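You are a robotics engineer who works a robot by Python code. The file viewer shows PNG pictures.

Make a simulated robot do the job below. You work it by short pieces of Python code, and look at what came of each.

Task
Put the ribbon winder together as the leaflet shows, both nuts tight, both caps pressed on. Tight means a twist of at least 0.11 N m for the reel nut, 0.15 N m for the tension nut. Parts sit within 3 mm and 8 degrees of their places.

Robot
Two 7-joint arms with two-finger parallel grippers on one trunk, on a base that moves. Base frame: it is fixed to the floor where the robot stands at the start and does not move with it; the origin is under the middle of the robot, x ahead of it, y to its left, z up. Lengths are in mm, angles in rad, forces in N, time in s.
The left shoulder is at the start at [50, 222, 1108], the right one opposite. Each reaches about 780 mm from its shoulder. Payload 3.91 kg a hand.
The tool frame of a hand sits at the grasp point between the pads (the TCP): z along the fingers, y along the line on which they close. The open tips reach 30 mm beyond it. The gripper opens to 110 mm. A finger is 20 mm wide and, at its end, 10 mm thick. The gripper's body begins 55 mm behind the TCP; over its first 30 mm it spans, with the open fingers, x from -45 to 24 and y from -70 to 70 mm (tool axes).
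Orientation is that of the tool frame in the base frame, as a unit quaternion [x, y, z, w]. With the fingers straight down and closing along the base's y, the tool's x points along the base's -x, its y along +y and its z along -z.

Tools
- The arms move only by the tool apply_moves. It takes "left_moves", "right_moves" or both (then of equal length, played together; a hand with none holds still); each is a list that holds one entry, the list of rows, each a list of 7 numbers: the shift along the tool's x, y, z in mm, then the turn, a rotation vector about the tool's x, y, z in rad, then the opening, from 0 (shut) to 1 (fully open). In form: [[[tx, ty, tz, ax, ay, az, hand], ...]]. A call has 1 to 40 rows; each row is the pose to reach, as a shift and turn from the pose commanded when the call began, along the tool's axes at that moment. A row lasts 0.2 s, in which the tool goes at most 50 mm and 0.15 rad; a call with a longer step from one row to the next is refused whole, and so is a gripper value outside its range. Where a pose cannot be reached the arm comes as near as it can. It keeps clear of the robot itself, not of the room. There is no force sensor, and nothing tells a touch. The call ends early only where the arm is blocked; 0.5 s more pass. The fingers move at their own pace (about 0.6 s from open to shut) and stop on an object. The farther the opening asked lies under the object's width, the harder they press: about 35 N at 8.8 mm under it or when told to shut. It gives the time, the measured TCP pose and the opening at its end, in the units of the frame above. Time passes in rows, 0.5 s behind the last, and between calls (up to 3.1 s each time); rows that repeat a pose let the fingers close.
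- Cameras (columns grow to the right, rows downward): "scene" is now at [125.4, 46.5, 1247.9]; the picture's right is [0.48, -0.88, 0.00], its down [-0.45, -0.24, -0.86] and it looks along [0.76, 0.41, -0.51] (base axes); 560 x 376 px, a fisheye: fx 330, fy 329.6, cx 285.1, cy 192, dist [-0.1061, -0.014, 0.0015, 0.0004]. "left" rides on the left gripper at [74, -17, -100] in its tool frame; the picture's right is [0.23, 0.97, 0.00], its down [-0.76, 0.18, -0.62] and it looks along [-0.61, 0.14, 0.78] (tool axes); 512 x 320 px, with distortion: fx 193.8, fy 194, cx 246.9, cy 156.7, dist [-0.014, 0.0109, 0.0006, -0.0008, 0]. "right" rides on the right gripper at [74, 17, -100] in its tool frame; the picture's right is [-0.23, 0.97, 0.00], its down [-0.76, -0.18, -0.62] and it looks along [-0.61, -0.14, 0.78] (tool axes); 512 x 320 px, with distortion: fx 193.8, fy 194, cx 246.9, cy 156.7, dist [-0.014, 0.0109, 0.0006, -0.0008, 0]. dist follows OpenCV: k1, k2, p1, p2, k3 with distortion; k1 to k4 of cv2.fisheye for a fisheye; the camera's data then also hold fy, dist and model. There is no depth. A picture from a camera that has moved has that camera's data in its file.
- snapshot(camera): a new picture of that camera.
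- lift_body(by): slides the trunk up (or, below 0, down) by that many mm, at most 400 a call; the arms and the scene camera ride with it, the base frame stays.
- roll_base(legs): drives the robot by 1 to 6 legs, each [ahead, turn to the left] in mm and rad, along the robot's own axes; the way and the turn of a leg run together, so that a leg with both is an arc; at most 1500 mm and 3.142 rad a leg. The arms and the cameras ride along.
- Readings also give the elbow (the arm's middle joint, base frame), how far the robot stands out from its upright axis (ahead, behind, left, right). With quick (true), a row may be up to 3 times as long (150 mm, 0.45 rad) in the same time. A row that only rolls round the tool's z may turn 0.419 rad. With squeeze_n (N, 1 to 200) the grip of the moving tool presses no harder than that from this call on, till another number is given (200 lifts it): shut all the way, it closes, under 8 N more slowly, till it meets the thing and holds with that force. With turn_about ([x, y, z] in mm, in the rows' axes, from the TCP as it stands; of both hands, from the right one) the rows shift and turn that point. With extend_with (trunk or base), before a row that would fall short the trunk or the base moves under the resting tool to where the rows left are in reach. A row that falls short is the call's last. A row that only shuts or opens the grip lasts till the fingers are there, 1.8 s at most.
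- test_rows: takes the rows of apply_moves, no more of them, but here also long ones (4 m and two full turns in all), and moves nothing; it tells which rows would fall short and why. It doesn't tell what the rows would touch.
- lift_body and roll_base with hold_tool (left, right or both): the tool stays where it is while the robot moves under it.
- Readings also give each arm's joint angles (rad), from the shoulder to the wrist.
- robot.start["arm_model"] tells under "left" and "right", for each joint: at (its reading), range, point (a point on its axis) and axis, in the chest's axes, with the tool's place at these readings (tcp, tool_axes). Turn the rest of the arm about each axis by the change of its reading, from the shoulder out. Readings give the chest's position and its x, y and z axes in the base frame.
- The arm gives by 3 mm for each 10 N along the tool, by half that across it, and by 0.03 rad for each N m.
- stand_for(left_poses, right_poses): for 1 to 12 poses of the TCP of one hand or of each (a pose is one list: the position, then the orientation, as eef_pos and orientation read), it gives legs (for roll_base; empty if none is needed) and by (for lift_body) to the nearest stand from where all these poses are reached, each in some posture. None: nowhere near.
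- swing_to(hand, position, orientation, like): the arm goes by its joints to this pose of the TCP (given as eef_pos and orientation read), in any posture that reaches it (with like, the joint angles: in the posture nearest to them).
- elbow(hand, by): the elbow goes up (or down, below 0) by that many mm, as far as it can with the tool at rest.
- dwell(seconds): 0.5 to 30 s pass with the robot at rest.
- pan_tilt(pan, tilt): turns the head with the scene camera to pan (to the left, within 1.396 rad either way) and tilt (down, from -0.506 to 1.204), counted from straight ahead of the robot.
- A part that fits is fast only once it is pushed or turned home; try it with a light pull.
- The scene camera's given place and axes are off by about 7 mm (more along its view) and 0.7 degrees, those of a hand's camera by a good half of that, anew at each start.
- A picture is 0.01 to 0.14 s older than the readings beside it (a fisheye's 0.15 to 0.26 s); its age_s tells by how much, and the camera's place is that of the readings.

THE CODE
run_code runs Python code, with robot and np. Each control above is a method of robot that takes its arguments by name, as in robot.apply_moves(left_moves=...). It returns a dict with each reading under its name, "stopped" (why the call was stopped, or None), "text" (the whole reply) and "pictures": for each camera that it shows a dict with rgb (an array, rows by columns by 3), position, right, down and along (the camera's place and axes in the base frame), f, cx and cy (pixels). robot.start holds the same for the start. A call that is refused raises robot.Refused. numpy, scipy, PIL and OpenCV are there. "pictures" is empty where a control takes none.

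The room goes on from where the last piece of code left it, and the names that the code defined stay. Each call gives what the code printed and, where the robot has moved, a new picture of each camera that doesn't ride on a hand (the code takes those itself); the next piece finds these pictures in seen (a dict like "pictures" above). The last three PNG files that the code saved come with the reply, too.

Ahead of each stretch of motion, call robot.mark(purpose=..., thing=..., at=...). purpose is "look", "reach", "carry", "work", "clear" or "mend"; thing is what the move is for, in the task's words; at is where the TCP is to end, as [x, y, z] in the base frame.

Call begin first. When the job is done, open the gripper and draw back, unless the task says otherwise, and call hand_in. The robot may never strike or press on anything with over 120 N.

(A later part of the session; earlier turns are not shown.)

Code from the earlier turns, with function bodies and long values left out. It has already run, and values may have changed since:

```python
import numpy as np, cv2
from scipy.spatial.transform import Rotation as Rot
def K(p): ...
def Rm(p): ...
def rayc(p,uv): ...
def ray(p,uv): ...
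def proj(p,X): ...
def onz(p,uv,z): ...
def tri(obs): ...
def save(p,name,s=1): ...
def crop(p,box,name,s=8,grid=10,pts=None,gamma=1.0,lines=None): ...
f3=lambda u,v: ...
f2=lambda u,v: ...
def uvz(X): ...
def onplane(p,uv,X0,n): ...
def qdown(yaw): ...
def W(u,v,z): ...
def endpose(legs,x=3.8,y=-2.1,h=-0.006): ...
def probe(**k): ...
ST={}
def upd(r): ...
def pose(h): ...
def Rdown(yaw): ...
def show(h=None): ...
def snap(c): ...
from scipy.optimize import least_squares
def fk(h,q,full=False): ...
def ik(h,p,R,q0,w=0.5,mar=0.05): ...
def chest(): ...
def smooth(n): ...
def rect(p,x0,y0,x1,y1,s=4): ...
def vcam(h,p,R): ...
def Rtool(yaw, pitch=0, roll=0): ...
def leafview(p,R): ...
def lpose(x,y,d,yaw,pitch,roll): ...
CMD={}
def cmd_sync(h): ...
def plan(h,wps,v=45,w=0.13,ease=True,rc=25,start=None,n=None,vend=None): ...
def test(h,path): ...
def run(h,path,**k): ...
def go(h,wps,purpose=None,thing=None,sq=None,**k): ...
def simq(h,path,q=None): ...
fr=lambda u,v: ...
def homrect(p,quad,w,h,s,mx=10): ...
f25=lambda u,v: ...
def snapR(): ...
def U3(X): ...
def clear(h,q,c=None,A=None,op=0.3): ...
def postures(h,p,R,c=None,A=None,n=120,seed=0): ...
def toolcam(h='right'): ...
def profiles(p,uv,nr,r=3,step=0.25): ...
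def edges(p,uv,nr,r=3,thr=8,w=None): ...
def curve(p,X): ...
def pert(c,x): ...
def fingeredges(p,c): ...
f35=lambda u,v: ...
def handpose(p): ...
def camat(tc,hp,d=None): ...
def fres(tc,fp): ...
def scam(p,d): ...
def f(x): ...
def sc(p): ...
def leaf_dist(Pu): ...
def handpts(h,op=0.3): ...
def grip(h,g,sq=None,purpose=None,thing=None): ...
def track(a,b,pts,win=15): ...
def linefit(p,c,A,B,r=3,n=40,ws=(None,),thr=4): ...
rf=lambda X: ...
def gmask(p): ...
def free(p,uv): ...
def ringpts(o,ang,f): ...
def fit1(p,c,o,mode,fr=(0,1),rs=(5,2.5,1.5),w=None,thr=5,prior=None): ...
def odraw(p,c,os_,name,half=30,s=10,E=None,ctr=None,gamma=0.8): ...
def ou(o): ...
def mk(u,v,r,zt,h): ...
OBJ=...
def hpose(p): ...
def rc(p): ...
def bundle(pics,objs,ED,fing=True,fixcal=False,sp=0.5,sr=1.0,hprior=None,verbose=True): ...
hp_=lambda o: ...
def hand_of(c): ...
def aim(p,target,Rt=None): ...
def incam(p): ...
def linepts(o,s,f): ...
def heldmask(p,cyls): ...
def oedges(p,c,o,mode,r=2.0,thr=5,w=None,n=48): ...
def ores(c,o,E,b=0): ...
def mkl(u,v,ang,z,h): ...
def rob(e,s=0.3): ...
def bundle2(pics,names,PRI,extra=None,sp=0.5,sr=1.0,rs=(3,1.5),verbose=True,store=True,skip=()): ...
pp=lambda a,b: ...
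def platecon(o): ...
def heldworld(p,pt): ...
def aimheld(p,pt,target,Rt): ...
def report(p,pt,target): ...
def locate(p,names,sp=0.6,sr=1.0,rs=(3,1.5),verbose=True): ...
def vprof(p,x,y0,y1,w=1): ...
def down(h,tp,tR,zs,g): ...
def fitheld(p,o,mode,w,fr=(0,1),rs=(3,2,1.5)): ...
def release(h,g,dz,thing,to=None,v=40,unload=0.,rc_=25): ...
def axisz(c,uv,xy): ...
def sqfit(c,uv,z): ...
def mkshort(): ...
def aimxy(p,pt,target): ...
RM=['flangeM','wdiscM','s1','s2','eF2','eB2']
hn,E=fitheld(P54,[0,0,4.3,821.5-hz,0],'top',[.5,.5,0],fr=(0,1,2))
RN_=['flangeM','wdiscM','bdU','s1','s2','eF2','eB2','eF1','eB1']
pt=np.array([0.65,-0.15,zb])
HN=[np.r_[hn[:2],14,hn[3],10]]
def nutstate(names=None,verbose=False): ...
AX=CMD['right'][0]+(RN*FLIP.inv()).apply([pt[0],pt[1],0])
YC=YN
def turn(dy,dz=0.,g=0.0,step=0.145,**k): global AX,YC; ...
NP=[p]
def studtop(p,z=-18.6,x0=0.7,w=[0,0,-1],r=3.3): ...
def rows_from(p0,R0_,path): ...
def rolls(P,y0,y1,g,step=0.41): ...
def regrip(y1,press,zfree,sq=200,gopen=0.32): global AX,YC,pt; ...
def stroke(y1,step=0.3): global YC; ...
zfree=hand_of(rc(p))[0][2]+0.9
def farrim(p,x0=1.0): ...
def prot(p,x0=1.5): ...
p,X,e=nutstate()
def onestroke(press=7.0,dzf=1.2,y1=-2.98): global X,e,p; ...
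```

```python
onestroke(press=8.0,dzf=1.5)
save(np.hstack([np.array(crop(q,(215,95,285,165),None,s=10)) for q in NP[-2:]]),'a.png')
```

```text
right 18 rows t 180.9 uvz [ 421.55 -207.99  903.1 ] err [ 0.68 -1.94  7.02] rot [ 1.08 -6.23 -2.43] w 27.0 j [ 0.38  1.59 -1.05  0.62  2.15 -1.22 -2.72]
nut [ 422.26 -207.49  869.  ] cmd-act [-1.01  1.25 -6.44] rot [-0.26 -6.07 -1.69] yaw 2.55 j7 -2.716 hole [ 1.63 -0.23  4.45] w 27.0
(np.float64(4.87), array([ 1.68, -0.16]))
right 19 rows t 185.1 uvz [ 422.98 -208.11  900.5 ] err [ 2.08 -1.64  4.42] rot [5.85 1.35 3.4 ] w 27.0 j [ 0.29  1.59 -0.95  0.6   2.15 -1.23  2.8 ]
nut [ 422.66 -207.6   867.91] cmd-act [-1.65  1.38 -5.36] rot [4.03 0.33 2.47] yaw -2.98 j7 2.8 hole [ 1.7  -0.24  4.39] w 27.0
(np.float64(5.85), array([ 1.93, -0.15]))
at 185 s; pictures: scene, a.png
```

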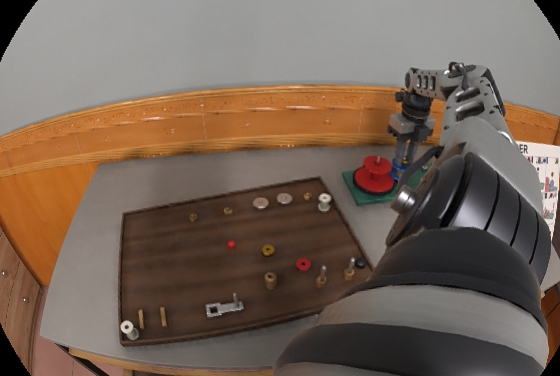

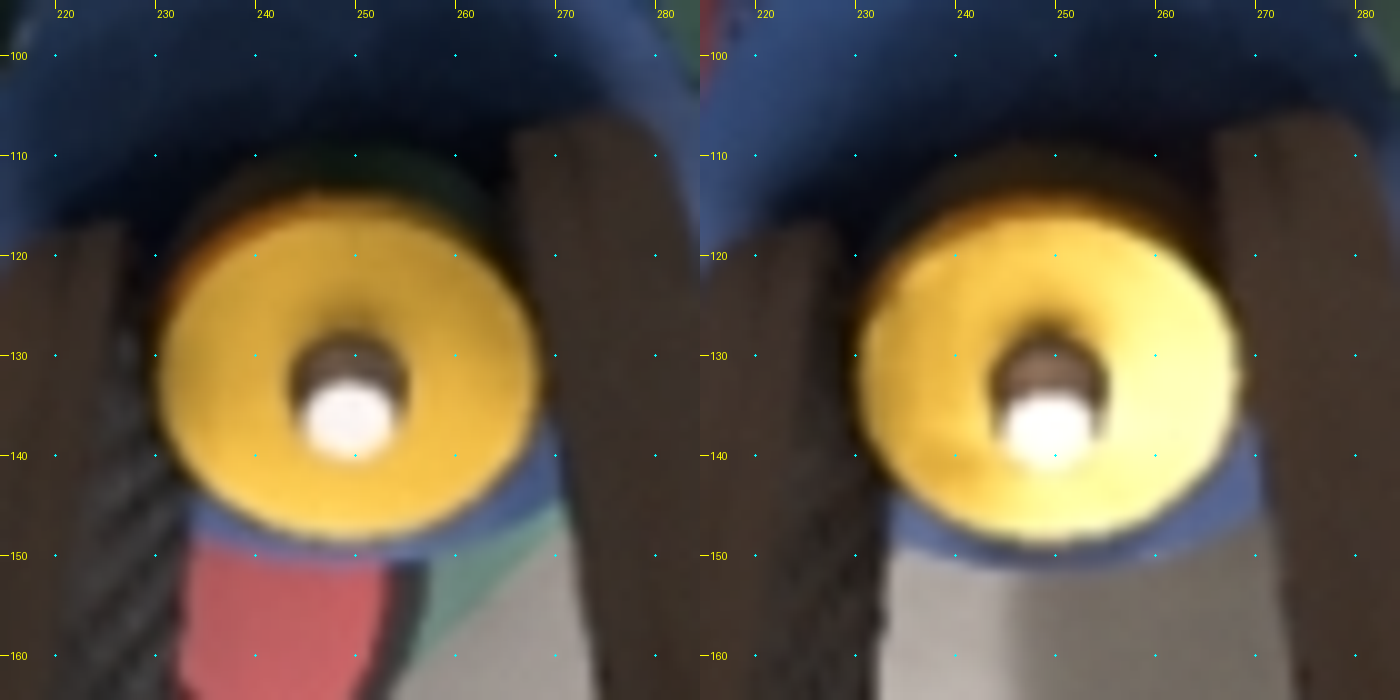

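```python
zfree=hand_of(rc(p))[0][2]+1.5
regrip(2.55,8.0,zfree,sq=24); p,X,e=nutstate(); NP.append(p); print(prot(p,3.5))
def lag(p):
    a=(hand_of(rc(p))[1]*p['cmd'][1].inv()).as_rotvec()[2]*1000
    c_,A_=np.array(p['st']['chest position']),np.array(p['st']['chest axes']).T; RR=Rot.from_matrix(A_@fk('right',p['st']['right_joint angles'])[1])
    return round(a,1),round((RR*p['cmd'][1].inv()).as_rotvec()[2]*1000,1)
print([lag(q) for q in NP])
for k in range(2):
    stroke(YC-0.9); p,X,e=nutstate(); NP.append(p); print(prot(p,4.0),lag(p))
    if lag(p)[0]>8: break
```

```text
right 18 rows t 190.1 uvz [ 421.3  -207.08  900.7 ] err [ 0.18 -1.14  5.76] rot [ 1.08 -6.23 -2.43] w 26.4 j [ 0.31  1.59 -0.99  0.61  2.16 -1.21 -2.72]
nut [ 422.33 -207.79  866.63] cmd-act [-1.15  1.55 -5.22] rot [ 0.73 -6.63 -3.32] yaw 2.55 j7 -2.717 hole [ 1.85 -0.32  4.37] w 26.4
(np.float64(5.71), array([ 2.42, -0.33]))
[(np.float64(-1.2), np.float64(-1.9)), (np.float64(-0.5), np.float64(0.7)), (np.float64(-2.1), np.float64(-3.3)), (np.float64(0.1), np.float64(-2.3)), (np.float64(-1.0), np.float64(1.4)), (np.float64(-2.4), np.float64(-1.5)), (np.float64(0.9), np.float64(1.1)), (np.float64(-2.3), np.float64(-1.3)), (np.float64(-1.7), np.float64(-1.0)), (np.float64(2.5), np.float64(3.3)), (np.float64(-3.3), np.float64(-5.8))]
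right 3 rows t 191.1 uvz [ 421.74 -207.    900.5 ] err [ 0.58 -0.94  5.56] rot [ 0.52 -2.78  4.06] w 26.4 j [ 0.31  1.58 -0.96  0.6   2.14 -1.23 -1.83]
nut [ 422.19 -207.94  866.53] cmd-act [-1.19  1.68 -5.12] rot [-0.86 -2.57  3.14] yaw 1.65 j7 -1.826 hole [-0.44 -0.53  3.29] w 26.4
(np.float64(6.14), array([ 2.51, -0.27])) (np.float64(3.1), np.float64(3.2))
right 3 rows t 192.1 uvz [ 422.16 -207.34  900.5 ] err [ 1.08 -1.14  5.56] rot [-2.73  0.74  1.76] w 26.4 j [ 0.3   1.58 -0.95  0.6   2.13 -1.23 -0.93]
nut [ 421.79 -208.19  866.45] cmd-act [-0.91  1.96 -5.04] rot [-3.04 -1.61  1.31] yaw 0.75 j7 -0.925 hole [-0.81  1.7   5.14] w 26.4
(np.float64(5.99), array([ 2.79, -0.32])) (np.float64(1.3), np.float64(2.9))
at 192 s; pictures: scene
```

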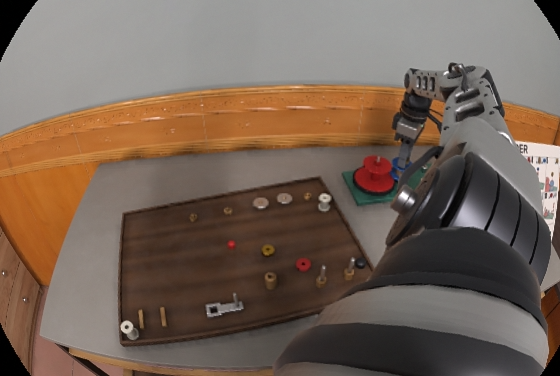

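```python
save(np.vstack([np.hstack([np.array(crop(q,(195,65,305,175),None,s=5,gamma=.7)) for q in NP[-3:]]),np.hstack([np.array(crop(q,(195,65,305,175),None,s=5,gamma=.7)) for q in (NP[0],NP[1],NP[2])])]),'a.png')
save(p['rgb'][:215],'b.png',3)
```

```text
at 192 s; pictures: a.png, b.png
```

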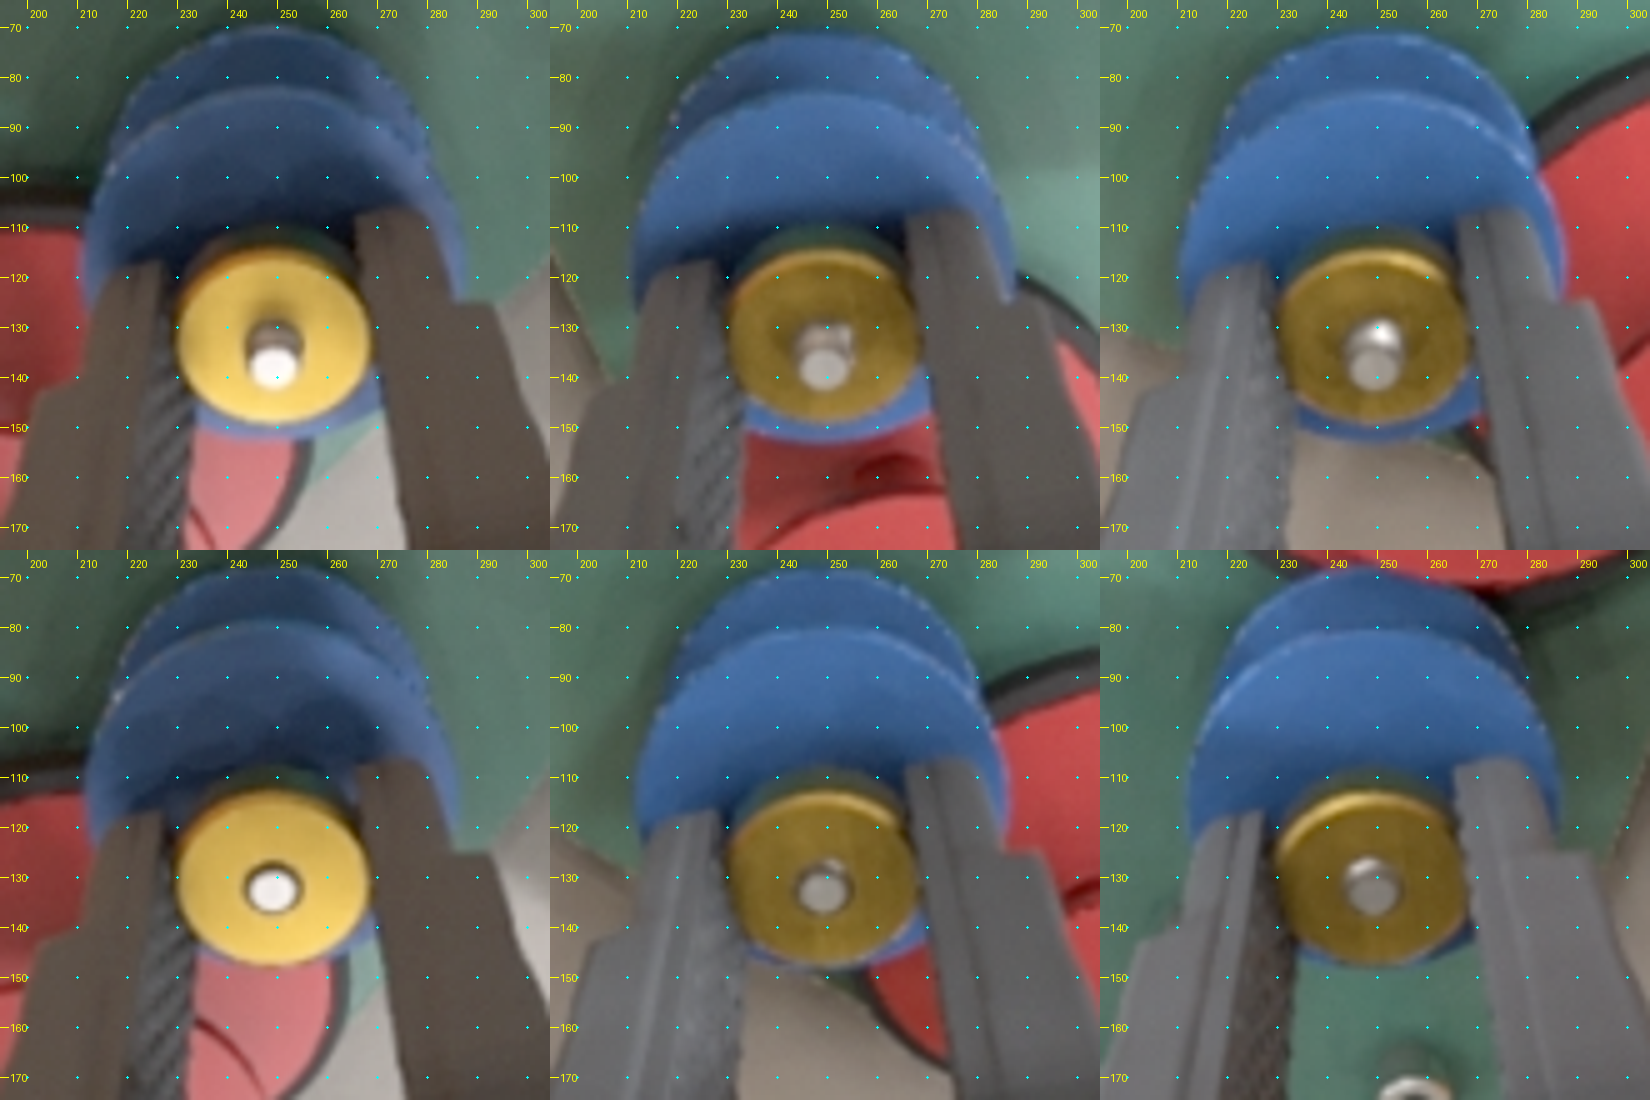

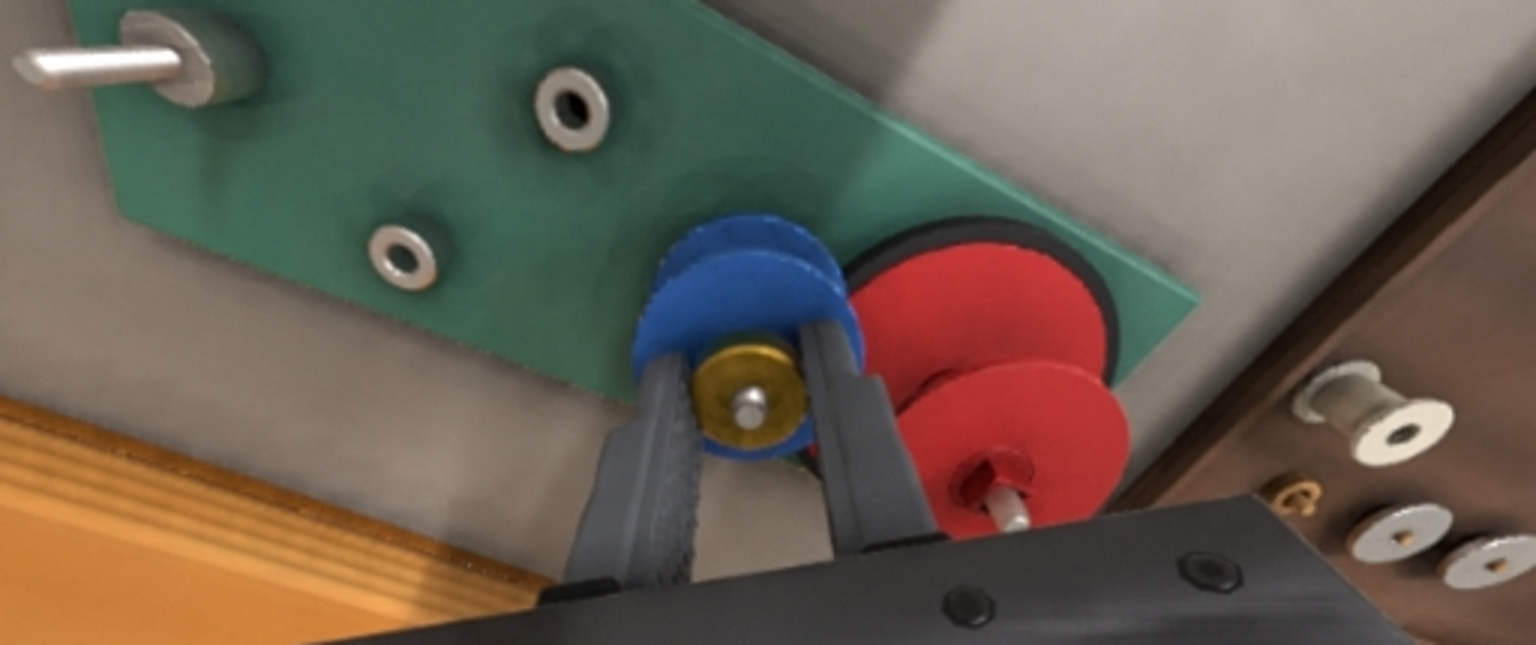

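```python
for k in range(3):
    stroke(YC-1.243); p,X,e=nutstate(); NP.append(p); print(prot(p,5.0),lag(p))
    if lag(p)[0]>9: break
save(np.hstack([np.array(crop(q,(215,95,285,165),None,s=10)) for q in (NP[9],NP[-1])]),'a.png')
```

```text
right 5 rows t 193.5 uvz [ 422.05 -207.72  900.2 ] err [ 1.08 -1.54  5.26] rot [-2.39 -3.78 -0.32] w 26.4 j [ 0.28  1.58 -0.93  0.6   2.14 -1.23  0.32]
nut [ 421.84 -207.89  865.71] cmd-act [-0.85  1.72 -4.29] rot [-1.41 -2.61 -0.6 ] yaw -0.49 j7 0.319 hole [-2.35  0.72  8.65] w 26.4
(np.float64(6.32), array([ 2.86, -0.1 ])) (np.float64(-0.6), np.float64(0.4))
right 5 rows t 195.0 uvz [ 421.79 -207.54  900.2 ] err [ 0.78 -1.44  5.26] rot [-2.47 -5.83  0.19] w 26.4 j [ 0.25  1.59 -0.93  0.61  2.16 -1.21  1.56]
nut [ 422.16 -207.08  865.87] cmd-act [-0.83  0.85 -4.46] rot [-1.41 -5.21  3.32] yaw -1.73 j7 1.564 hole [0.76 3.49 4.77] w 26.4
(np.float64(6.93), array([ 2.59, -0.1 ])) (np.float64(3.3), np.float64(2.1))
right 5 rows t 196.3 uvz [ 421.27 -207.18  899.2 ] err [ 0.18 -1.24  4.26] rot [-1.05 -4.35  4.35] w 26.4 j [ 0.23  1.59 -0.91  0.62  2.17 -1.21  2.81]
nut [ 422.63 -207.65  866.03] cmd-act [-1.44  1.27 -4.61] rot [-1.07 -5.08  4.48] yaw -2.97 j7 2.805 hole [ 0.29 -0.04  3.81] w 26.4
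(np.float64(6.04), array([ 2.76, -0.41])) (np.float64(4.5), np.float64(4.7))
at 196 s; pictures: scene, a.png
```

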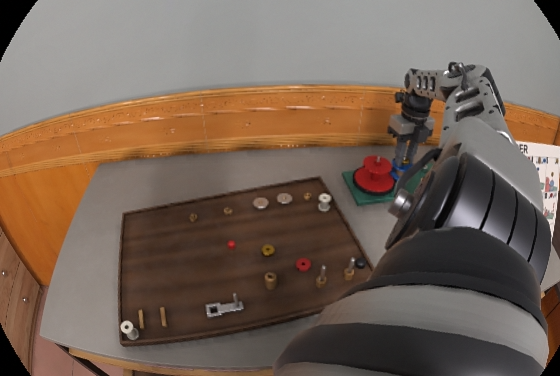

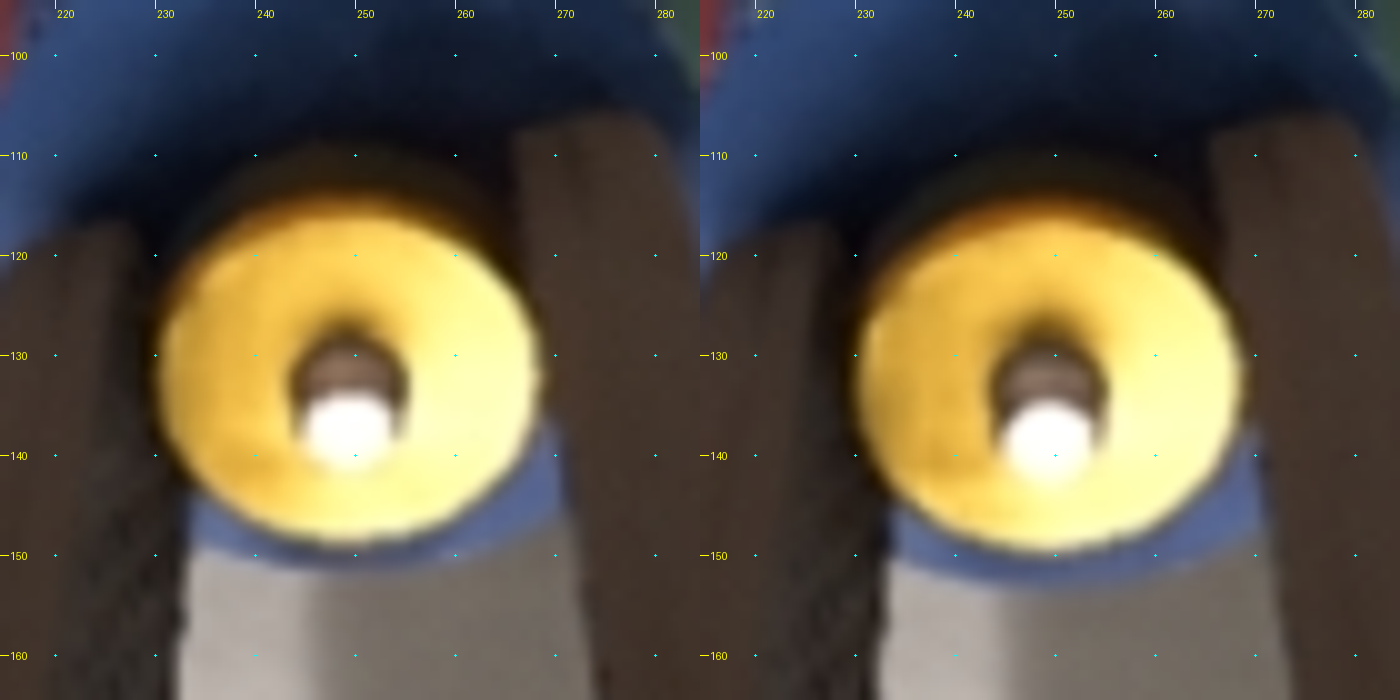

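```python
zfree=hand_of(rc(p))[0][2]+2.6
regrip(0.9,15.0,zfree,sq=200); p,X,e=nutstate(); NP.append(p); print(prot(p,5),lag(p))
for k in range(2):
    stroke(YC-1.1,step=0.2); p,X,e=nutstate(); NP.append(p); print(prot(p,5.0),lag(p))
    if lag(p)[0]>14: break
save(np.hstack([np.array(crop(q,(205,85,295,175),None,s=6,gamma=.8)) for q in NP[-3:]]),'a.png')
```

```text
right 14 rows t 200.4 uvz [ 422.98 -208.11  898.6 ] err [ 2.08 -1.64 11.44] rot [ 8.33 -1.6  -4.45] w 27.0 j [ 0.28  1.57 -0.93  0.57  2.14 -1.23 -1.08]
nut [ 422.08 -208.32  865.61] cmd-act [ -1.15   2.37 -11.99] rot [ 7.88 -3.9  -6.33] yaw 0.89 j7 -1.084 hole [-0.26 -3.71  4.6 ] w 27.0
(np.float64(6.6), array([ 3.36, -0.08])) (np.float64(-6.3), np.float64(-4.0))
right 6 rows t 202.0 uvz [ 422.65 -207.8   898.4 ] err [ 1.68 -1.44 11.24] rot [-3.72 -6.18 -4.97] w 27.0 j [ 0.26  1.58 -0.92  0.6   2.14 -1.22  0.03]
nut [ 421.49 -207.74  865.1 ] cmd-act [ -0.28   1.66 -11.47] rot [-1.64 -8.02 -3.02] yaw -0.20 j7 0.03 hole [ 3.3  -0.06  6.64] w 27.0
Traceback (most recent call last):
  File "code100", line 5, in <module>
    stroke(YC-1.1,step=0.2); p,X,e=nutstate(); NP.append(p); print(prot(p,5.0),lag(p))
                                                                   ~~~~^^^^^^^
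  File "code94", line 7, in prot
    a=studtop(p,x0=x0)[0]; b=farrim(p); return round((a[0]-b[0])/0.605+1.47,2),b
                             ~~~~~~^^^
  File "code94", line 5, in farrim
    return o_[:2]
           ~~^^^^
TypeError: 'NoneType' object is not subscriptable
at 202 s; pictures: scene
```

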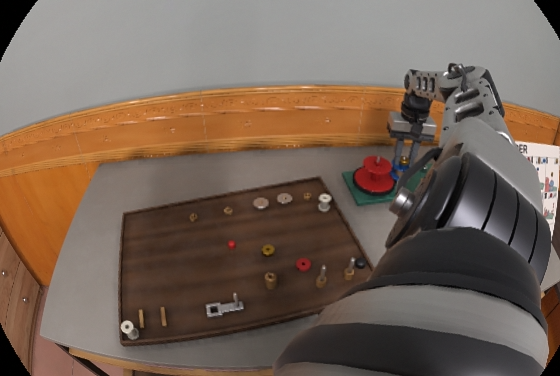

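```python
print(lag(p)); c=rc(p); hz=hand_of(c)[0][2]; print('tips',hz-30)
m=p.pop('_m'); o2,E,md=fit1(p,c,OBJ['bdU'][0]*[1,1,1,1,0],'top',fr=(0,1,3),w=None,thr=2,rs=(2.5,1.5)); print(ou(o2),md); p['_m']=m
save(p['rgb'][:215],'a.png',3); odraw(p,c,[o2],'b.png',half=50,s=10,ctr=(249,120),gamma=.7)
```

```text
(np.float64(-3.0), np.float64(-2.5))
tips 868.6278382597129
[ 421.38 -207.21   28.9   867.85    0.  ] 0.1597045179877693
at 202 s; pictures: a.png, b.png
```

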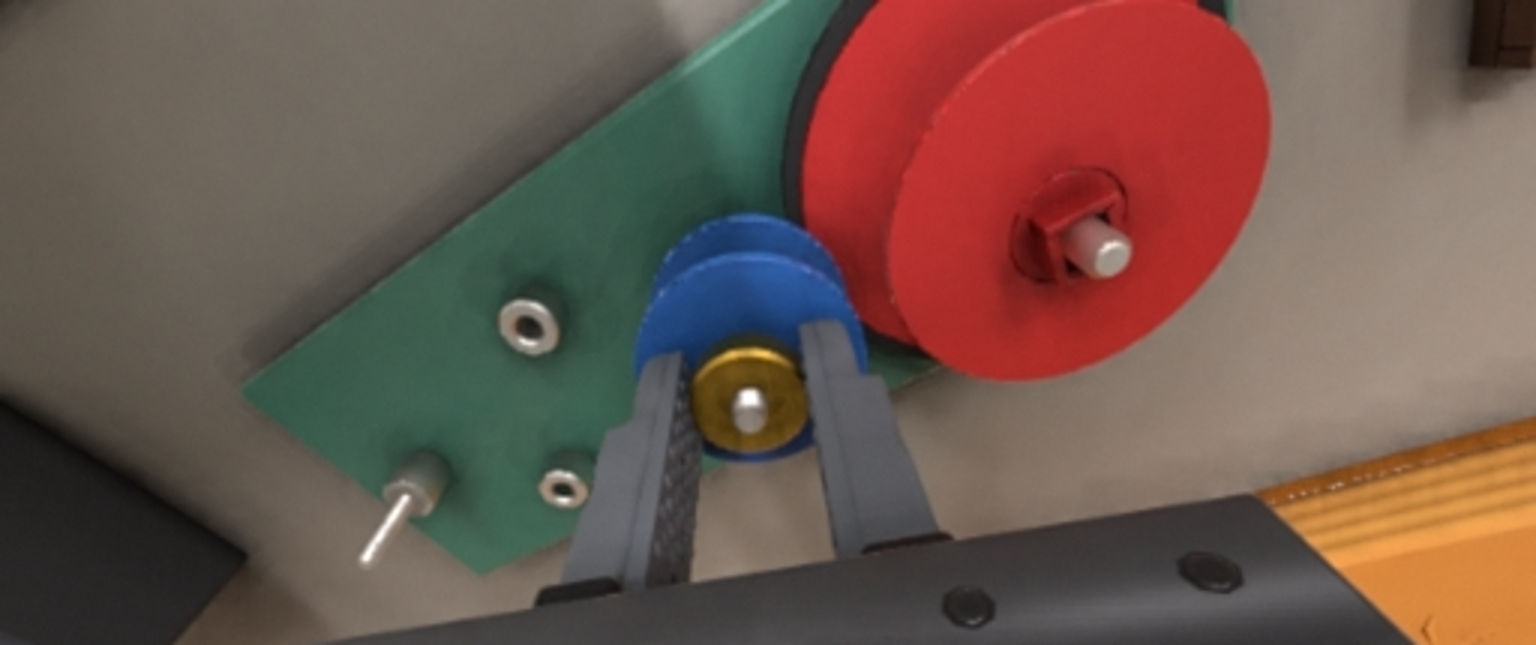

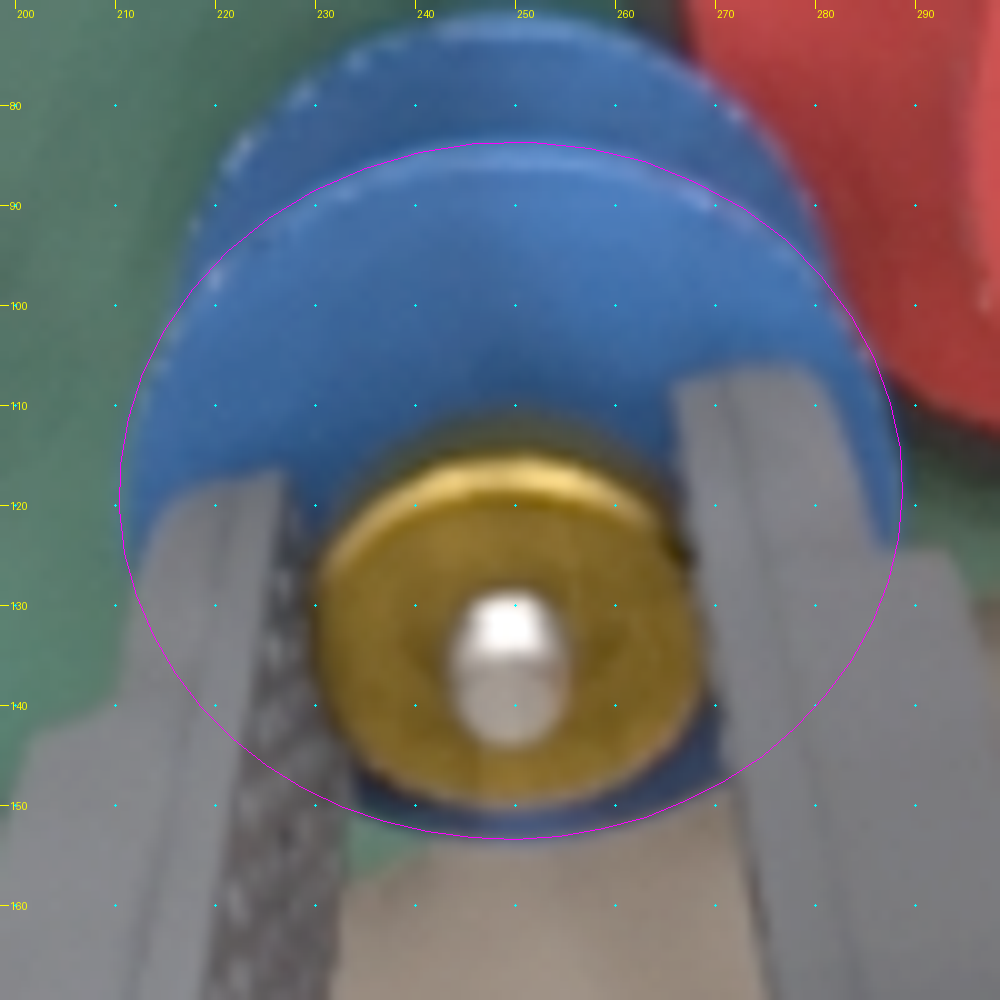

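```python
import inspect
p=snapR()
from PIL import Image
im=Image.fromarray(p['rgb']).resize((1536,960),Image.LANCZOS); im.save('now.png')
print(p.keys()); print(p['st'].keys())
print(pt,hn,HN,RN_,RM)
for k,v in OBJ.items(): print(k,np.round(v[0],2),v[1:], np.round(uvz(np.r_[v[0][:2],0])[:2],1))
```

```text
dict_keys(['position', 'right', 'down', 'along', 'f', 'cx', 'cy', 'fy', 'dist', 'model', 'age_s', 'rgb', 'st', 'cam', 'cmd'])
dict_keys(['stopped', 't', 'left_eef_pos', 'left_orientation', 'left_width', 'left_joint angles', 'left_elbow', 'right_eef_pos', 'right_orientation', 'right_width', 'right_joint angles', 'right_elbow', 'trunk travel left (down, up)', 'robot x, y, heading', 'stands out', 'chest position', 'chest axes', 'head pan, tilt', 'arm_model', "right joints allow a turn about the tool's z of", 'taken', "left joints allow a turn about the tool's z of", 'stopped in leg 1'])
[  0.     0.   -33.53] [  0.7   -0.15   4.2  -19.63   0.  ] [array([  0.7 ,  -0.15,  14.  , -19.63,  10.  ])] ['flangeM', 'wdiscM', 'bdU', 's1', 's2', 'eF2', 'eB2', 'eF1', 'eB1'] ['flangeM', 'wdiscM', 's1', 's2', 'eF2', 'eB2']
wash1 [730.76 453.52  10.74 809.5    1.77] ('sil', [-0.33, -0.33, -0.33]) [305.   60.6]
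wash2 [674.61 764.97  10.79 809.55   2.3 ] ('sil', [-0.33, -0.33, -0.33]) [340.5 375. ]
pad [619.32 433.13  13.65 812.2    0.24] ('sil', [-1, 0.5, 0.5]) [192.4  73. ]
nutR [641.24 380.71  13.48 821.06   7.  ] ('far', [0, -0.7, 0.7]) [198.3  16.5]
nutT [633.99 504.94  11.91 821.06   9.  ] ('far', [0, -0.7, 0.7]) [227.  137.6]
td1 [789.13 503.05  16.65 818.53   1.11] ('sil', [-0.33, -0.33, -0.33]) [375.1  91.3]
td2 [763.92 551.31  16.61 818.65   1.46] ('sil', [-0.33, -0.33, -0.33]) [364.8 144.7]
bd1 [728.87 617.67  28.59 819.06   2.75] ('sil', [0.5, 0, -0.5]) [350.2 218.4]
bd2 [691.68 688.4   28.62 818.8    1.46] ('sil', [0.5, 0, -0.5]) [334.9 296.8]
core [629.1  627.1   14.97 832.88  26.  ] ('top', [-0.33, -0.33, -0.33]) [257.4 256. ]
handle [561.76 482.83   9.88 836.63  30.  ] ('top', [-0.33, -0.33, -0.33]) [151.5 137.1]
roll1 [788.67 412.2   13.24 836.67   1.7 ] ('sil', [-0.33, -0.33, -0.33]) [348.6   4.4]
flange [523.65 699.74  35.88 862.35   4.  ] ('far', [-1, 0.5, 0.5]) [177.2 355.9]
post1 [892.54 298.64   3.96 891.77  60.  ] ('rod', [-1, 1, 0]) [ 415.5 -134.2]
post2 [919.64 230.01   2.93 856.78  28.  ] ('rod', [-1, 1, 0]) [ 421.8 -207.7]
s1 [915.88 162.84   8.97 829.62  14.  ] ('far', [-0.8, 0, -0.2]) [ 398.9 -271. ]
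s2 [980.78 150.59   8.96 829.62  14.  ] ('far', [-0.8, 0, -0.2]) [ 457.6 -301.4]
eF [837.47 276.36  -1.2  812.87  11.44] (('line', -60, 250), [1, -1, 0]) [ 356.4 -139.8]
eB [947.4  320.67   1.95 812.86  11.44] (('line', -250, 60), [1, -1, 0]) [ 474.4 -128.9]
eL [868.68 357.79   3.52 812.87  11.44] (('line', -52, 52), [1, -1, 0]) [409.6 -70.7]
drum [712.89 501.07  17.57 823.53  16.07] ('sil', [0.6, 0, -0.6]) [301.5 111.2]
stud [712.89 501.1    3.93 876.45  20.  ] ('rod', [-0.33, -0.33, -0.33]) [301.5 111.3]
w1 [892.48 298.62  10.74 818.36   2.29] ('sil', [-0.8, 0, -0.2]) [ 415.4 -134.2]
w2 [920.47 229.04  10.75 818.36   2.29] ('sil', [-0.8, 0, -0.2]) [ 422.3 -208.9]
wdisc [523.65 699.74  49.92 818.63   0.  ] ('top', [-1, 0.5, 0.5]) [177.2 355.9]
tyre [523.65 699.73  54.57 818.3   10.71] ('sil', [0.6, 0, -0.6]) [177.2 355.9]
drum2 [919.65 230.    17.57 834.36  16.  ] ('sil', [0, 0.6, -0.6]) [ 421.8 -207.7]
stud2 [920.05 230.43   3.98 887.22  20.  ] ('rod', [-1, 1, 0]) [ 422.3 -207.4]
eF1 [837.47 276.36  -1.2  812.87  11.44] (('line', -60, 30), [1, -1, 0]) [ 356.4 -139.8]
eB1 [947.4  320.67   1.95 812.86  11.44] (('line', -30, 60), [1, -1, 0]) [ 474.4 -128.9]
eF2 [837.47 276.36  -1.2  812.87  11.44] (('line', 30, 250), [1, -1, 0]) [ 356.4 -139.8]
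eB2 [947.4  320.67   1.95 812.86  11.44] (('line', -250, -30), [1, -1, 0]) [ 474.4 -128.9]
flangeM [893.09 298.34  35.88 873.45   4.  ] ('far', [-1, 0.5, 0.5]) [ 415.9 -134.7]
wdiscM [893.13 298.47  49.92 829.73   0.  ] ('top', [-1, 0.5, 0.5]) [ 416.  -134.5]
bdM [919.82 231.04  28.9  837.7    3.  ] ('far', [0, 0.5, -0.5]) [ 422.2 -206.8]
nutRh [641.26 380.69   4.31 821.48   0.  ] ('top', [0.5, 0.5, 0]) [198.3  16.5]
nutTh [633.98 504.95   3.19 821.53   0.  ] ('top', [0.5, 0.5, 0]) [227.  137.6]
bdU [919.77 230.74  28.9  867.3    3.  ] ('sil', [0, 0.5, -0.5]) [ 422.1 -207.1]
at 202 s; pictures: now.png
```

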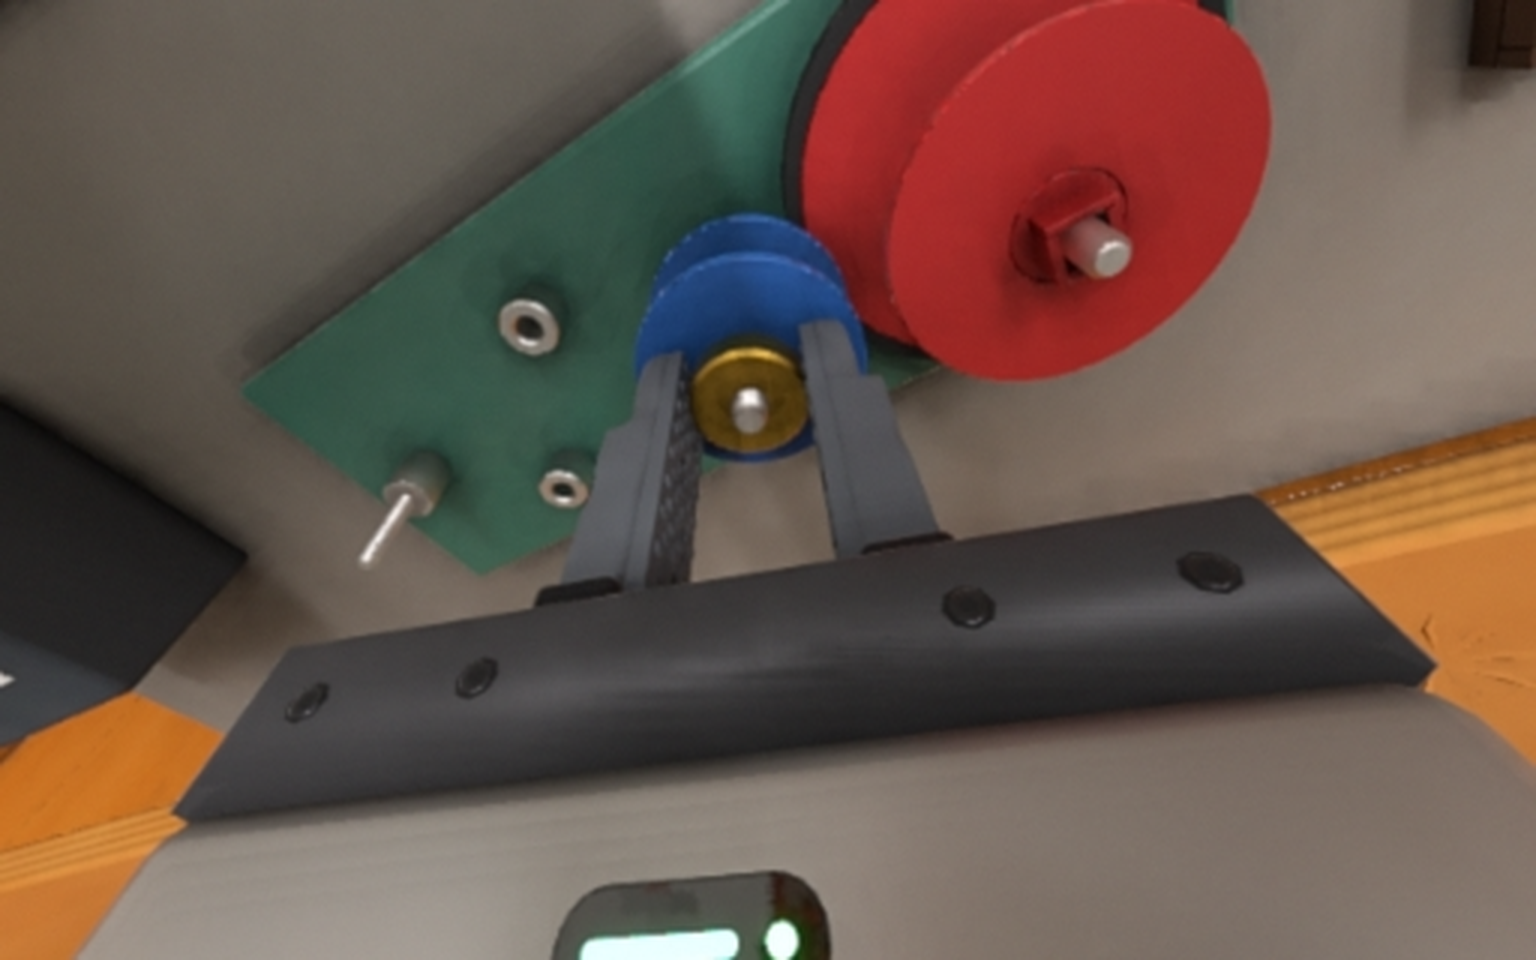

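```python
import cv2
from scipy.ndimage import map_coordinates, gaussian_filter
print(rc(p).keys())
def rays(c,uv):
    K=np.array([[c['f'],0,c['cx']],[0,c['fy'],c['cy']],[0,0,1]])
    n=cv2.undistortPoints(uv.reshape(-1,1,2).astype(np.float64),K,np.array(c['dist'])).reshape(-1,2)
    return n[:,:1]*np.array(c['right'])+n[:,1:]*np.array(c['down'])+np.array(c['along'])
def depthpts(pA,extra_mask=None):
    c=rc(pA); H,Wd=pA['rgb'].shape[:2]; yy,xx=np.mgrid[0:H,0:Wd]; uv=np.c_[xx.ravel(),yy.ravel()].astype(float)
    d=rays(c,uv); o=np.array(c['position'])
    def at(z): return o+d*((z-o[2])/d[:,2])[:,None]
    X=at(812.); ok=d[:,2]<-0.25*np.linalg.norm(d,axis=1)
    for n,z,m in [('wdiscM',829.7,6),('flangeM',873.5,2),('s1',829.6,2),('s2',829.6,2)]:
        Y=at(z); ob=OBJ[n][0]; i=np.hypot(*(Y[:,:2]-ob[:2]).T)<ob[2]+m; X[i]=Y[i]
    # leave out the reel, the boss and the hand
    for cx,r,z in [(OBJ['bdU'][0][:2],33,867),(OBJ['bdU'][0][:2],33,837),(OBJ['post1'][0][:2],16,885)]:
        ok&=np.hypot(*(at(z)[:,:2]-cx).T)>r
    U=np.array([uvz(x) for x in X[::1]]) if False else None
    return c,uv,X,ok
def diffpose(pA,pB,mask):
    c,uv,X,ok=depthpts(pA); ok=ok&mask.ravel()
    A=[gaussian_filter(pA['rgb'][...,k].astype(float),0.8) for k in range(3)]; B=[gaussian_filter(pB['rgb'][...,k].astype(float),0.8) for k in range(3)]
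    g=sum(np.hypot(*np.gradient(a)) for a in A).ravel(); ok&=g>5
    X=X[ok]; a=np.concatenate([x.ravel()[ok] for x in A]); hp=hand_of(c)[0]; u0=proj(c,X)-uv[ok]
    def f(d):
        Y=Rot.from_rotvec(d[3:6]/1000).inv().apply(X-hp-d[:3])+hp; q=proj(c,Y)-u0
        b=np.concatenate([map_coordinates(x,[q[:,1],q[:,0]],order=1,mode='nearest') for x in B])
        return np.r_[b*(1+d[6]/100)+d[7]-a,d[:6]*0.05]
    s=least_squares(f,np.zeros(8),loss='soft_l1',f_scale=2,diff_step=None,x_scale=1,jac='3-point',max_nfev=60)
    return s.x[:6],ok.sum(),np.sqrt(np.mean(s.fun**2))
def sidemask(p):
    m=np.zeros(p['rgb'].shape[:2],np.uint8); m[:]=1
    cv2.fillPoly(m,[np.array([[0,320],[0,215],[90,208],[172,190],[195,135],[205,108],[285,100],[305,120],[322,168],[425,155],[512,130],[512,320]])],0)
    m[:3]=0; m[:,:3]=0; m[:,-3:]=0
    return m>0
TA=p
robot.mark(purpose='work',thing='reel nut',at=[float(x) for x in AX])
turn(-0.05,step=0.025); TB=snapR()
turn(+0.05,step=0.025); TC_=snapR()
print(diffpose(TA,TC_,sidemask(TA)))
print(lag(TA),lag(TB),lag(TC_))
```

```text
dict_keys(['f', 'fy', 'cx', 'cy', 'dist', 'model', 'position', 'right', 'down', 'along'])
right 2 rows t 202.8 uvz [ 422.81 -207.95  898.4 ] err [ 1.88 -1.54 11.24] rot [-1.88 -6.04 -3.  ] w 27.0 j [ 0.26  1.57 -0.91  0.59  2.13 -1.23  0.07]
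right 2 rows t 203.4 uvz [ 422.59 -207.99  898.4 ] err [ 1.68 -1.64 11.24] rot [  2.54 -11.9   -6.97] w 27.0 j [ 0.25  1.58 -0.92  0.6   2.15 -1.22  0.03]
(array([-0.01, -0.17, -0.07,  3.67, -1.51, -4.55]), np.int64(13399), np.float64(1.9592784492882216))
(np.float64(-3.1), np.float64(-2.5)) (np.float64(-2.1), np.float64(-2.5)) (np.float64(-5.1), np.float64(-5.7))
at 203 s; pictures: scene
```

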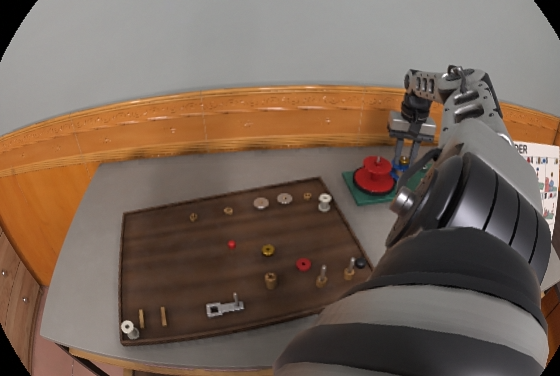

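```python
axis=np.array([422.25,-207.4])
c=locate(TC_,RN_); hp,hR=hand_of(c); print('hand',uvz(hp),'cmd',uvz(TC_['cmd'][0]))
U=W(1,0,0)-W(0,0,0); V=W(0,1,0)-W(0,0,0); Z=np.array([0,0,1.])
def pinchpose(ang,t,s,x):
    """ang: direction (table frame) from axis to finger A; t tilt; s: tip beyond nut edge; x: shift along clockwise tangent"""
    a=np.cos(ang)*U+np.sin(ang)*V; tt=np.cross(a,Z)
    e=np.cos(t)*a+np.sin(t)*Z; f=np.sin(t)*a-np.cos(t)*Z
    A0=W(axis[0],axis[1],0); cA=A0+13.5*a+881*Z; cB=A0-28.9*a+864.5*Z; w=e@(cA-cB)
    P=cA-e*w/2+f*(s-30)+x*tt
    R=Rot.from_rotvec(tt*t)*Rtool(ang-np.pi/2)
    assert abs(R.apply([0,0,1])@f-1)<1e-6
    return P,R,w,e,f,tt
for ang in [0,0.15,0.3]:
    P,R,w,e,f,tt=pinchpose(ang,0.27,9.9,-6)
    path=rolls(AX,YC,ang-np.pi/2,0.0,0.3)
    path+=plan('right',[(P-f*14,R,0.5),(P,R,0.5)],start=path[-1])
    print(ang,uvz(P),w,test('right',path))
    q=simq('right',path); 
    try: print(np.round(q[-1],2), clear('right',q[-1]))
    except Exception as ex: print(type(q),q,ex)
print(clear('right',ST['right_joint angles']))
```

```text
located [-0.73  0.63  0.02  0.2   0.18 -1.3 ] [('flangeM', 26, 0.17), ('wdiscM', 19, -0.04), ('bdU', 22, 0.1), ('s1', 28, -0.1), ('s2', 15, 0.17), ('eF2', 58, -0.02), ('eB2', 15, 0.02), ('eB1', 14, 0.19)]
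hand [ 421.14 -207.78  898.62] cmd [ 421.45 -205.94  887.16]
0 [ 408.58 -201.4   894.34] 45.264954711281156 every row is in reach
<class 'list'> [(array([ 0.3 ,  1.53, -0.9 ,  0.54,  2.09, -1.24,  0.29]), np.float64(0.0009919925982473765), array([ 153.95, -137.02, 1161.33])), (array([ 0.3 ,  1.53, -0.9 ,  0.54,  2.09, -1.24,  0.56]), np.float64(0.0005363842825974949), array([ 153.97, -137.  , 1161.35])), (array([ 0.3 ,  1.53, -0.91,  0.54,  2.09, -1.24,  0.83]), np.float64(0.0005376490534024089), array([ 153.99, -136.97, 1161.37])), (array([ 0.31,  1.53, -0.91,  0.54,  2.09, -1.24,  1.11]), np.float64(0.0005386746637108089), array([ 154.01, -136.95, 1161.39])), (array([ 0.31,  1.53, -0.92,  0.54,  2.09, -1.24,  1.38]), np.float64(0.000539775507890065), array([ 154.03, -136.92, 1161.42])), (array([ 0.26,  1.65, -1.09,  0.73,  2.31, -1.07,  1.41]), np.float64(0.002316848651652893), array([ 147.09, -148.  , 1193.64])), (array([ 0.29,  1.79, -1.26,  0.98,  2.44, -0.83,  1.42]), np.float64(0.0014881232811270106), array([ 135.01, -157.49, 1231.98])), (array([ 0.32,  1.88, -1.36,  1.15,  2.49, -0.64,  1.43]), np.float64(0.0008160721799862129), array([ 123.38, -163.47, 1256.1 ])), (array([ 0.33,  1.85, -1.36,  1.12,  2.49, -0.62,  1.42]), np.float64(8.632747873229227e-05), array([ 127.1 , -162.6 , 1246.52]))] setting an array element with a sequence. The requested array has an inhomogeneous shape after 1 dimensions. The detected shape was (3,) + inhomogeneous part.
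0.15 [ 407.83 -203.51  894.34] 45.26495471128117 every row is in reach
<class 'list'> [(array([ 0.3 ,  1.53, -0.9 ,  0.54,  2.09, -1.24,  0.26]), np.float64(0.0010067560790574285), array([ 153.95, -137.03, 1161.32])), (array([ 0.3 ,  1.53, -0.9 ,  0.54,  2.09, -1.24,  0.5 ]), np.float64(0.00047747362709359717), array([ 153.96, -137.  , 1161.34])), (array([ 0.3 ,  1.53, -0.91,  0.54,  2.09, -1.24,  0.74]), np.float64(0.000478527557519714), array([ 153.98, -136.98, 1161.36])), (array([ 0.31,  1.53, -0.91,  0.54,  2.09, -1.24,  0.99]), np.float64(0.0004793207366815715), array([ 154.  , -136.96, 1161.38])), (array([ 0.31,  1.53, -0.91,  0.54,  2.09, -1.24,  1.23]), np.float64(0.0004801699215863475), array([ 154.02, -136.94, 1161.4 ])), (array([ 0.25,  1.65, -1.09,  0.72,  2.32, -1.07,  1.24]), np.float64(0.0023707434956041465), array([ 147.23, -147.85, 1192.81])), (array([ 0.3 ,  1.79, -1.28,  0.95,  2.5 , -0.84,  1.23]), np.float64(0.0015420255021852385), array([ 135.01, -157.94, 1230.16])), (array([ 0.36,  1.88, -1.4 ,  1.12,  2.58, -0.66,  1.19]), np.float64(0.000848279009632008), array([ 122.33, -165.79, 1252.88])), (array([ 0.36,  1.84, -1.41,  1.09,  2.58, -0.65,  1.19]), np.float64(9.723387576241895e-05), array([ 126.05, -164.76, 1243.41]))] setting an array element with a sequence. The requested array has an inhomogeneous shape after 1 dimensions. The detected shape was (3,) + inhomogeneous part.
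0.3 [ 407.41 -205.71  894.34] 45.26495471128113 every row is in reach
<class 'list'> [(array([ 0.3 ,  1.53, -0.9 ,  0.54,  2.09, -1.24,  0.28]), np.float64(0.000994894112844924), array([ 153.95, -137.02, 1161.33])), (array([ 0.3 ,  1.53, -0.9 ,  0.54,  2.09, -1.24,  0.55]), np.float64(0.0005236944460368722), array([ 153.97, -137.  , 1161.35])), (array([ 0.3 ,  1.53, -0.91,  0.54,  2.09, -1.24,  0.81]), np.float64(0.0005249107822307267), array([ 153.99, -136.98, 1161.37])), (array([ 0.31,  1.53, -0.91,  0.54,  2.09, -1.24,  1.08]), np.float64(0.0005258840744515617), array([ 154.01, -136.95, 1161.39])), (array([ 0.25,  1.64, -1.08,  0.71,  2.34, -1.08,  1.08]), np.float64(0.0024132763739876805), array([ 147.52, -147.53, 1191.4 ])), (array([ 0.3 ,  1.78, -1.3 ,  0.92,  2.55, -0.87,  1.03]), np.float64(0.001610193475938624), array([ 135.58, -157.93, 1227.29])), (array([ 0.39,  1.86, -1.43,  1.07,  2.66, -0.7 ,  0.97]), np.float64(0.0009065213030704258), array([ 122.53, -167.05, 1248.53])), (array([ 0.39,  1.83, -1.44,  1.05,  2.67, -0.69,  0.96]), np.float64(0.00010690172290279284), array([ 126.18, -165.84, 1239.17]))] setting an array element with a sequence. The requested array has an inhomogeneous shape after 1 dimensions. The detected shape was (3,) + inhomogeneous part.
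[ 83.  31. 136.  91.]
at 203 s; pictures: scene
```

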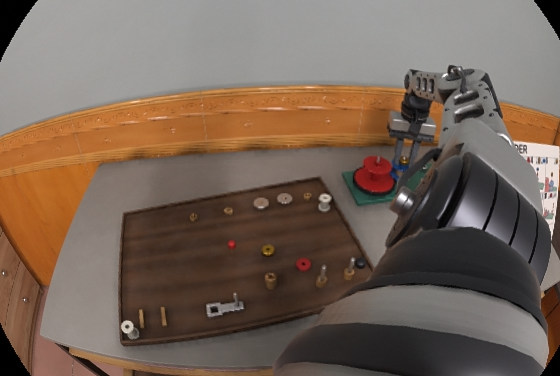

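```python
OFF=np.array([-0.6,1.3,0.9]); print('OFF',OFF)
ANG=0.085
P,R,w,e,f,tt=pinchpose(ANG,0.27,9.9,-6)
y1=ANG-np.pi/2
path=rolls(AX,YC,y1,0.0,0.3)
Pz=np.r_[AX[:2],899.6]
p2=[(Pz,Rtool(y1),0.0),(Pz+[0,0,3],Rtool(y1),0.5)]
p2+=plan('right',[(P+OFF-f*14,R,0.5),(P+OFF,R,0.5)],start=p2[-1],w=0.1,rc=6,v=12)
q=simq('right',path+p2)
print(np.array([clear('right',x[0]) for x in q]).min(0),len(p2),test('right',path+p2))
def tips(P,R,g):
    wd=g*110; return [uvz(P-OFF+R.apply([0,s*wd/2,30]))-[axis[0],axis[1],0] for s in (1,-1)]
for x in p2: print(np.round(tips(*x),1).tolist())
```

```text
OFF [-0.6  1.3  0.9]
[73. 22. 74. 87.] 8 every row is in reach
[[-0.6, 0.0, 868.7], [-0.6, 0.0, 868.7]]
[[26.8, 2.4, 871.7], [-28.0, -2.3, 871.7]]
[[25.3, 3.2, 874.0], [-29.5, -1.4, 871.5]]
[[22.3, 4.8, 878.3], [-32.1, 0.1, 871.3]]
[[19.1, 6.3, 882.7], [-34.5, 1.7, 871.4]]
[[17.5, 7.4, 883.2], [-35.4, 2.9, 868.8]]
[[19.2, 7.7, 876.5], [-33.6, 3.2, 861.9]]
[[20.2, 7.7, 872.8], [-32.6, 3.2, 858.1]]
at 203 s; pictures: scene
```

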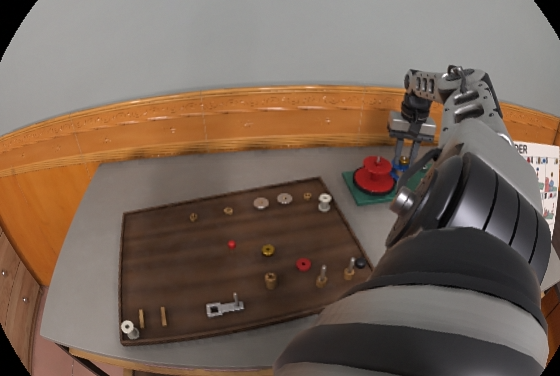

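```python
robot.mark(purpose='work',thing='reel nut',at=[float(x) for x in AX])
run('right',path); YC=y1
TD=snapR()
p2=[(Pz,Rtool(y1),0.0),(Pz+[0,0,4],Rtool(y1),0.5)]
p2+=plan('right',[(P+OFF-f*15,R,0.5),(P+OFF,R,0.5)],start=p2[-1],w=0.1,rc=6,v=12)
robot.mark(purpose='reach',thing='reel nut and upper blue disc',at=[float(x) for x in P])
run('right',p2)
TE=snapR()
Image.fromarray(TD['rgb']).resize((1024,640),Image.LANCZOS).save('a.png')
Image.fromarray(TE['rgb']).resize((1536,960),Image.LANCZOS).save('b.png')
c=locate(TE,RN_); hp,hR=hand_of(c); print('hand',uvz(hp),'want',uvz(P),'rot',(hR*R.inv()).as_rotvec()*1000)
```

```text
right 5 rows t 204.9 uvz [ 421.81 -208.17  897.4 ] err [ 0.98 -2.04 10.24] rot [-0.07 -7.21  3.82] w 27.0 j [ 0.24  1.58 -0.91  0.6   2.15 -1.22  1.31]
right 8 rows t 206.8 uvz [ 408.23 -202.96  893.5 ] err [ 0.82 -1.63 -1.74] rot [1.97 0.23 0.57] w 54.8 j [ 0.4   1.85 -1.42  1.13  2.5  -0.63  1.32]
located [ 0.05  0.32  0.16 -0.35 -0.34 -0.4 ] [('bdU', 35, 0.24), ('s1', 27, 0.39), ('eF2', 16, -0.14), ('eB2', 14, -0.01), ('eF1', 34, -0.16)]
hand [ 408.17 -201.65  894.42] want [ 408.12 -202.58  894.34] rot [-0.09 -1.5   1.17]
at 207 s; pictures: scene, a.png, b.png
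```

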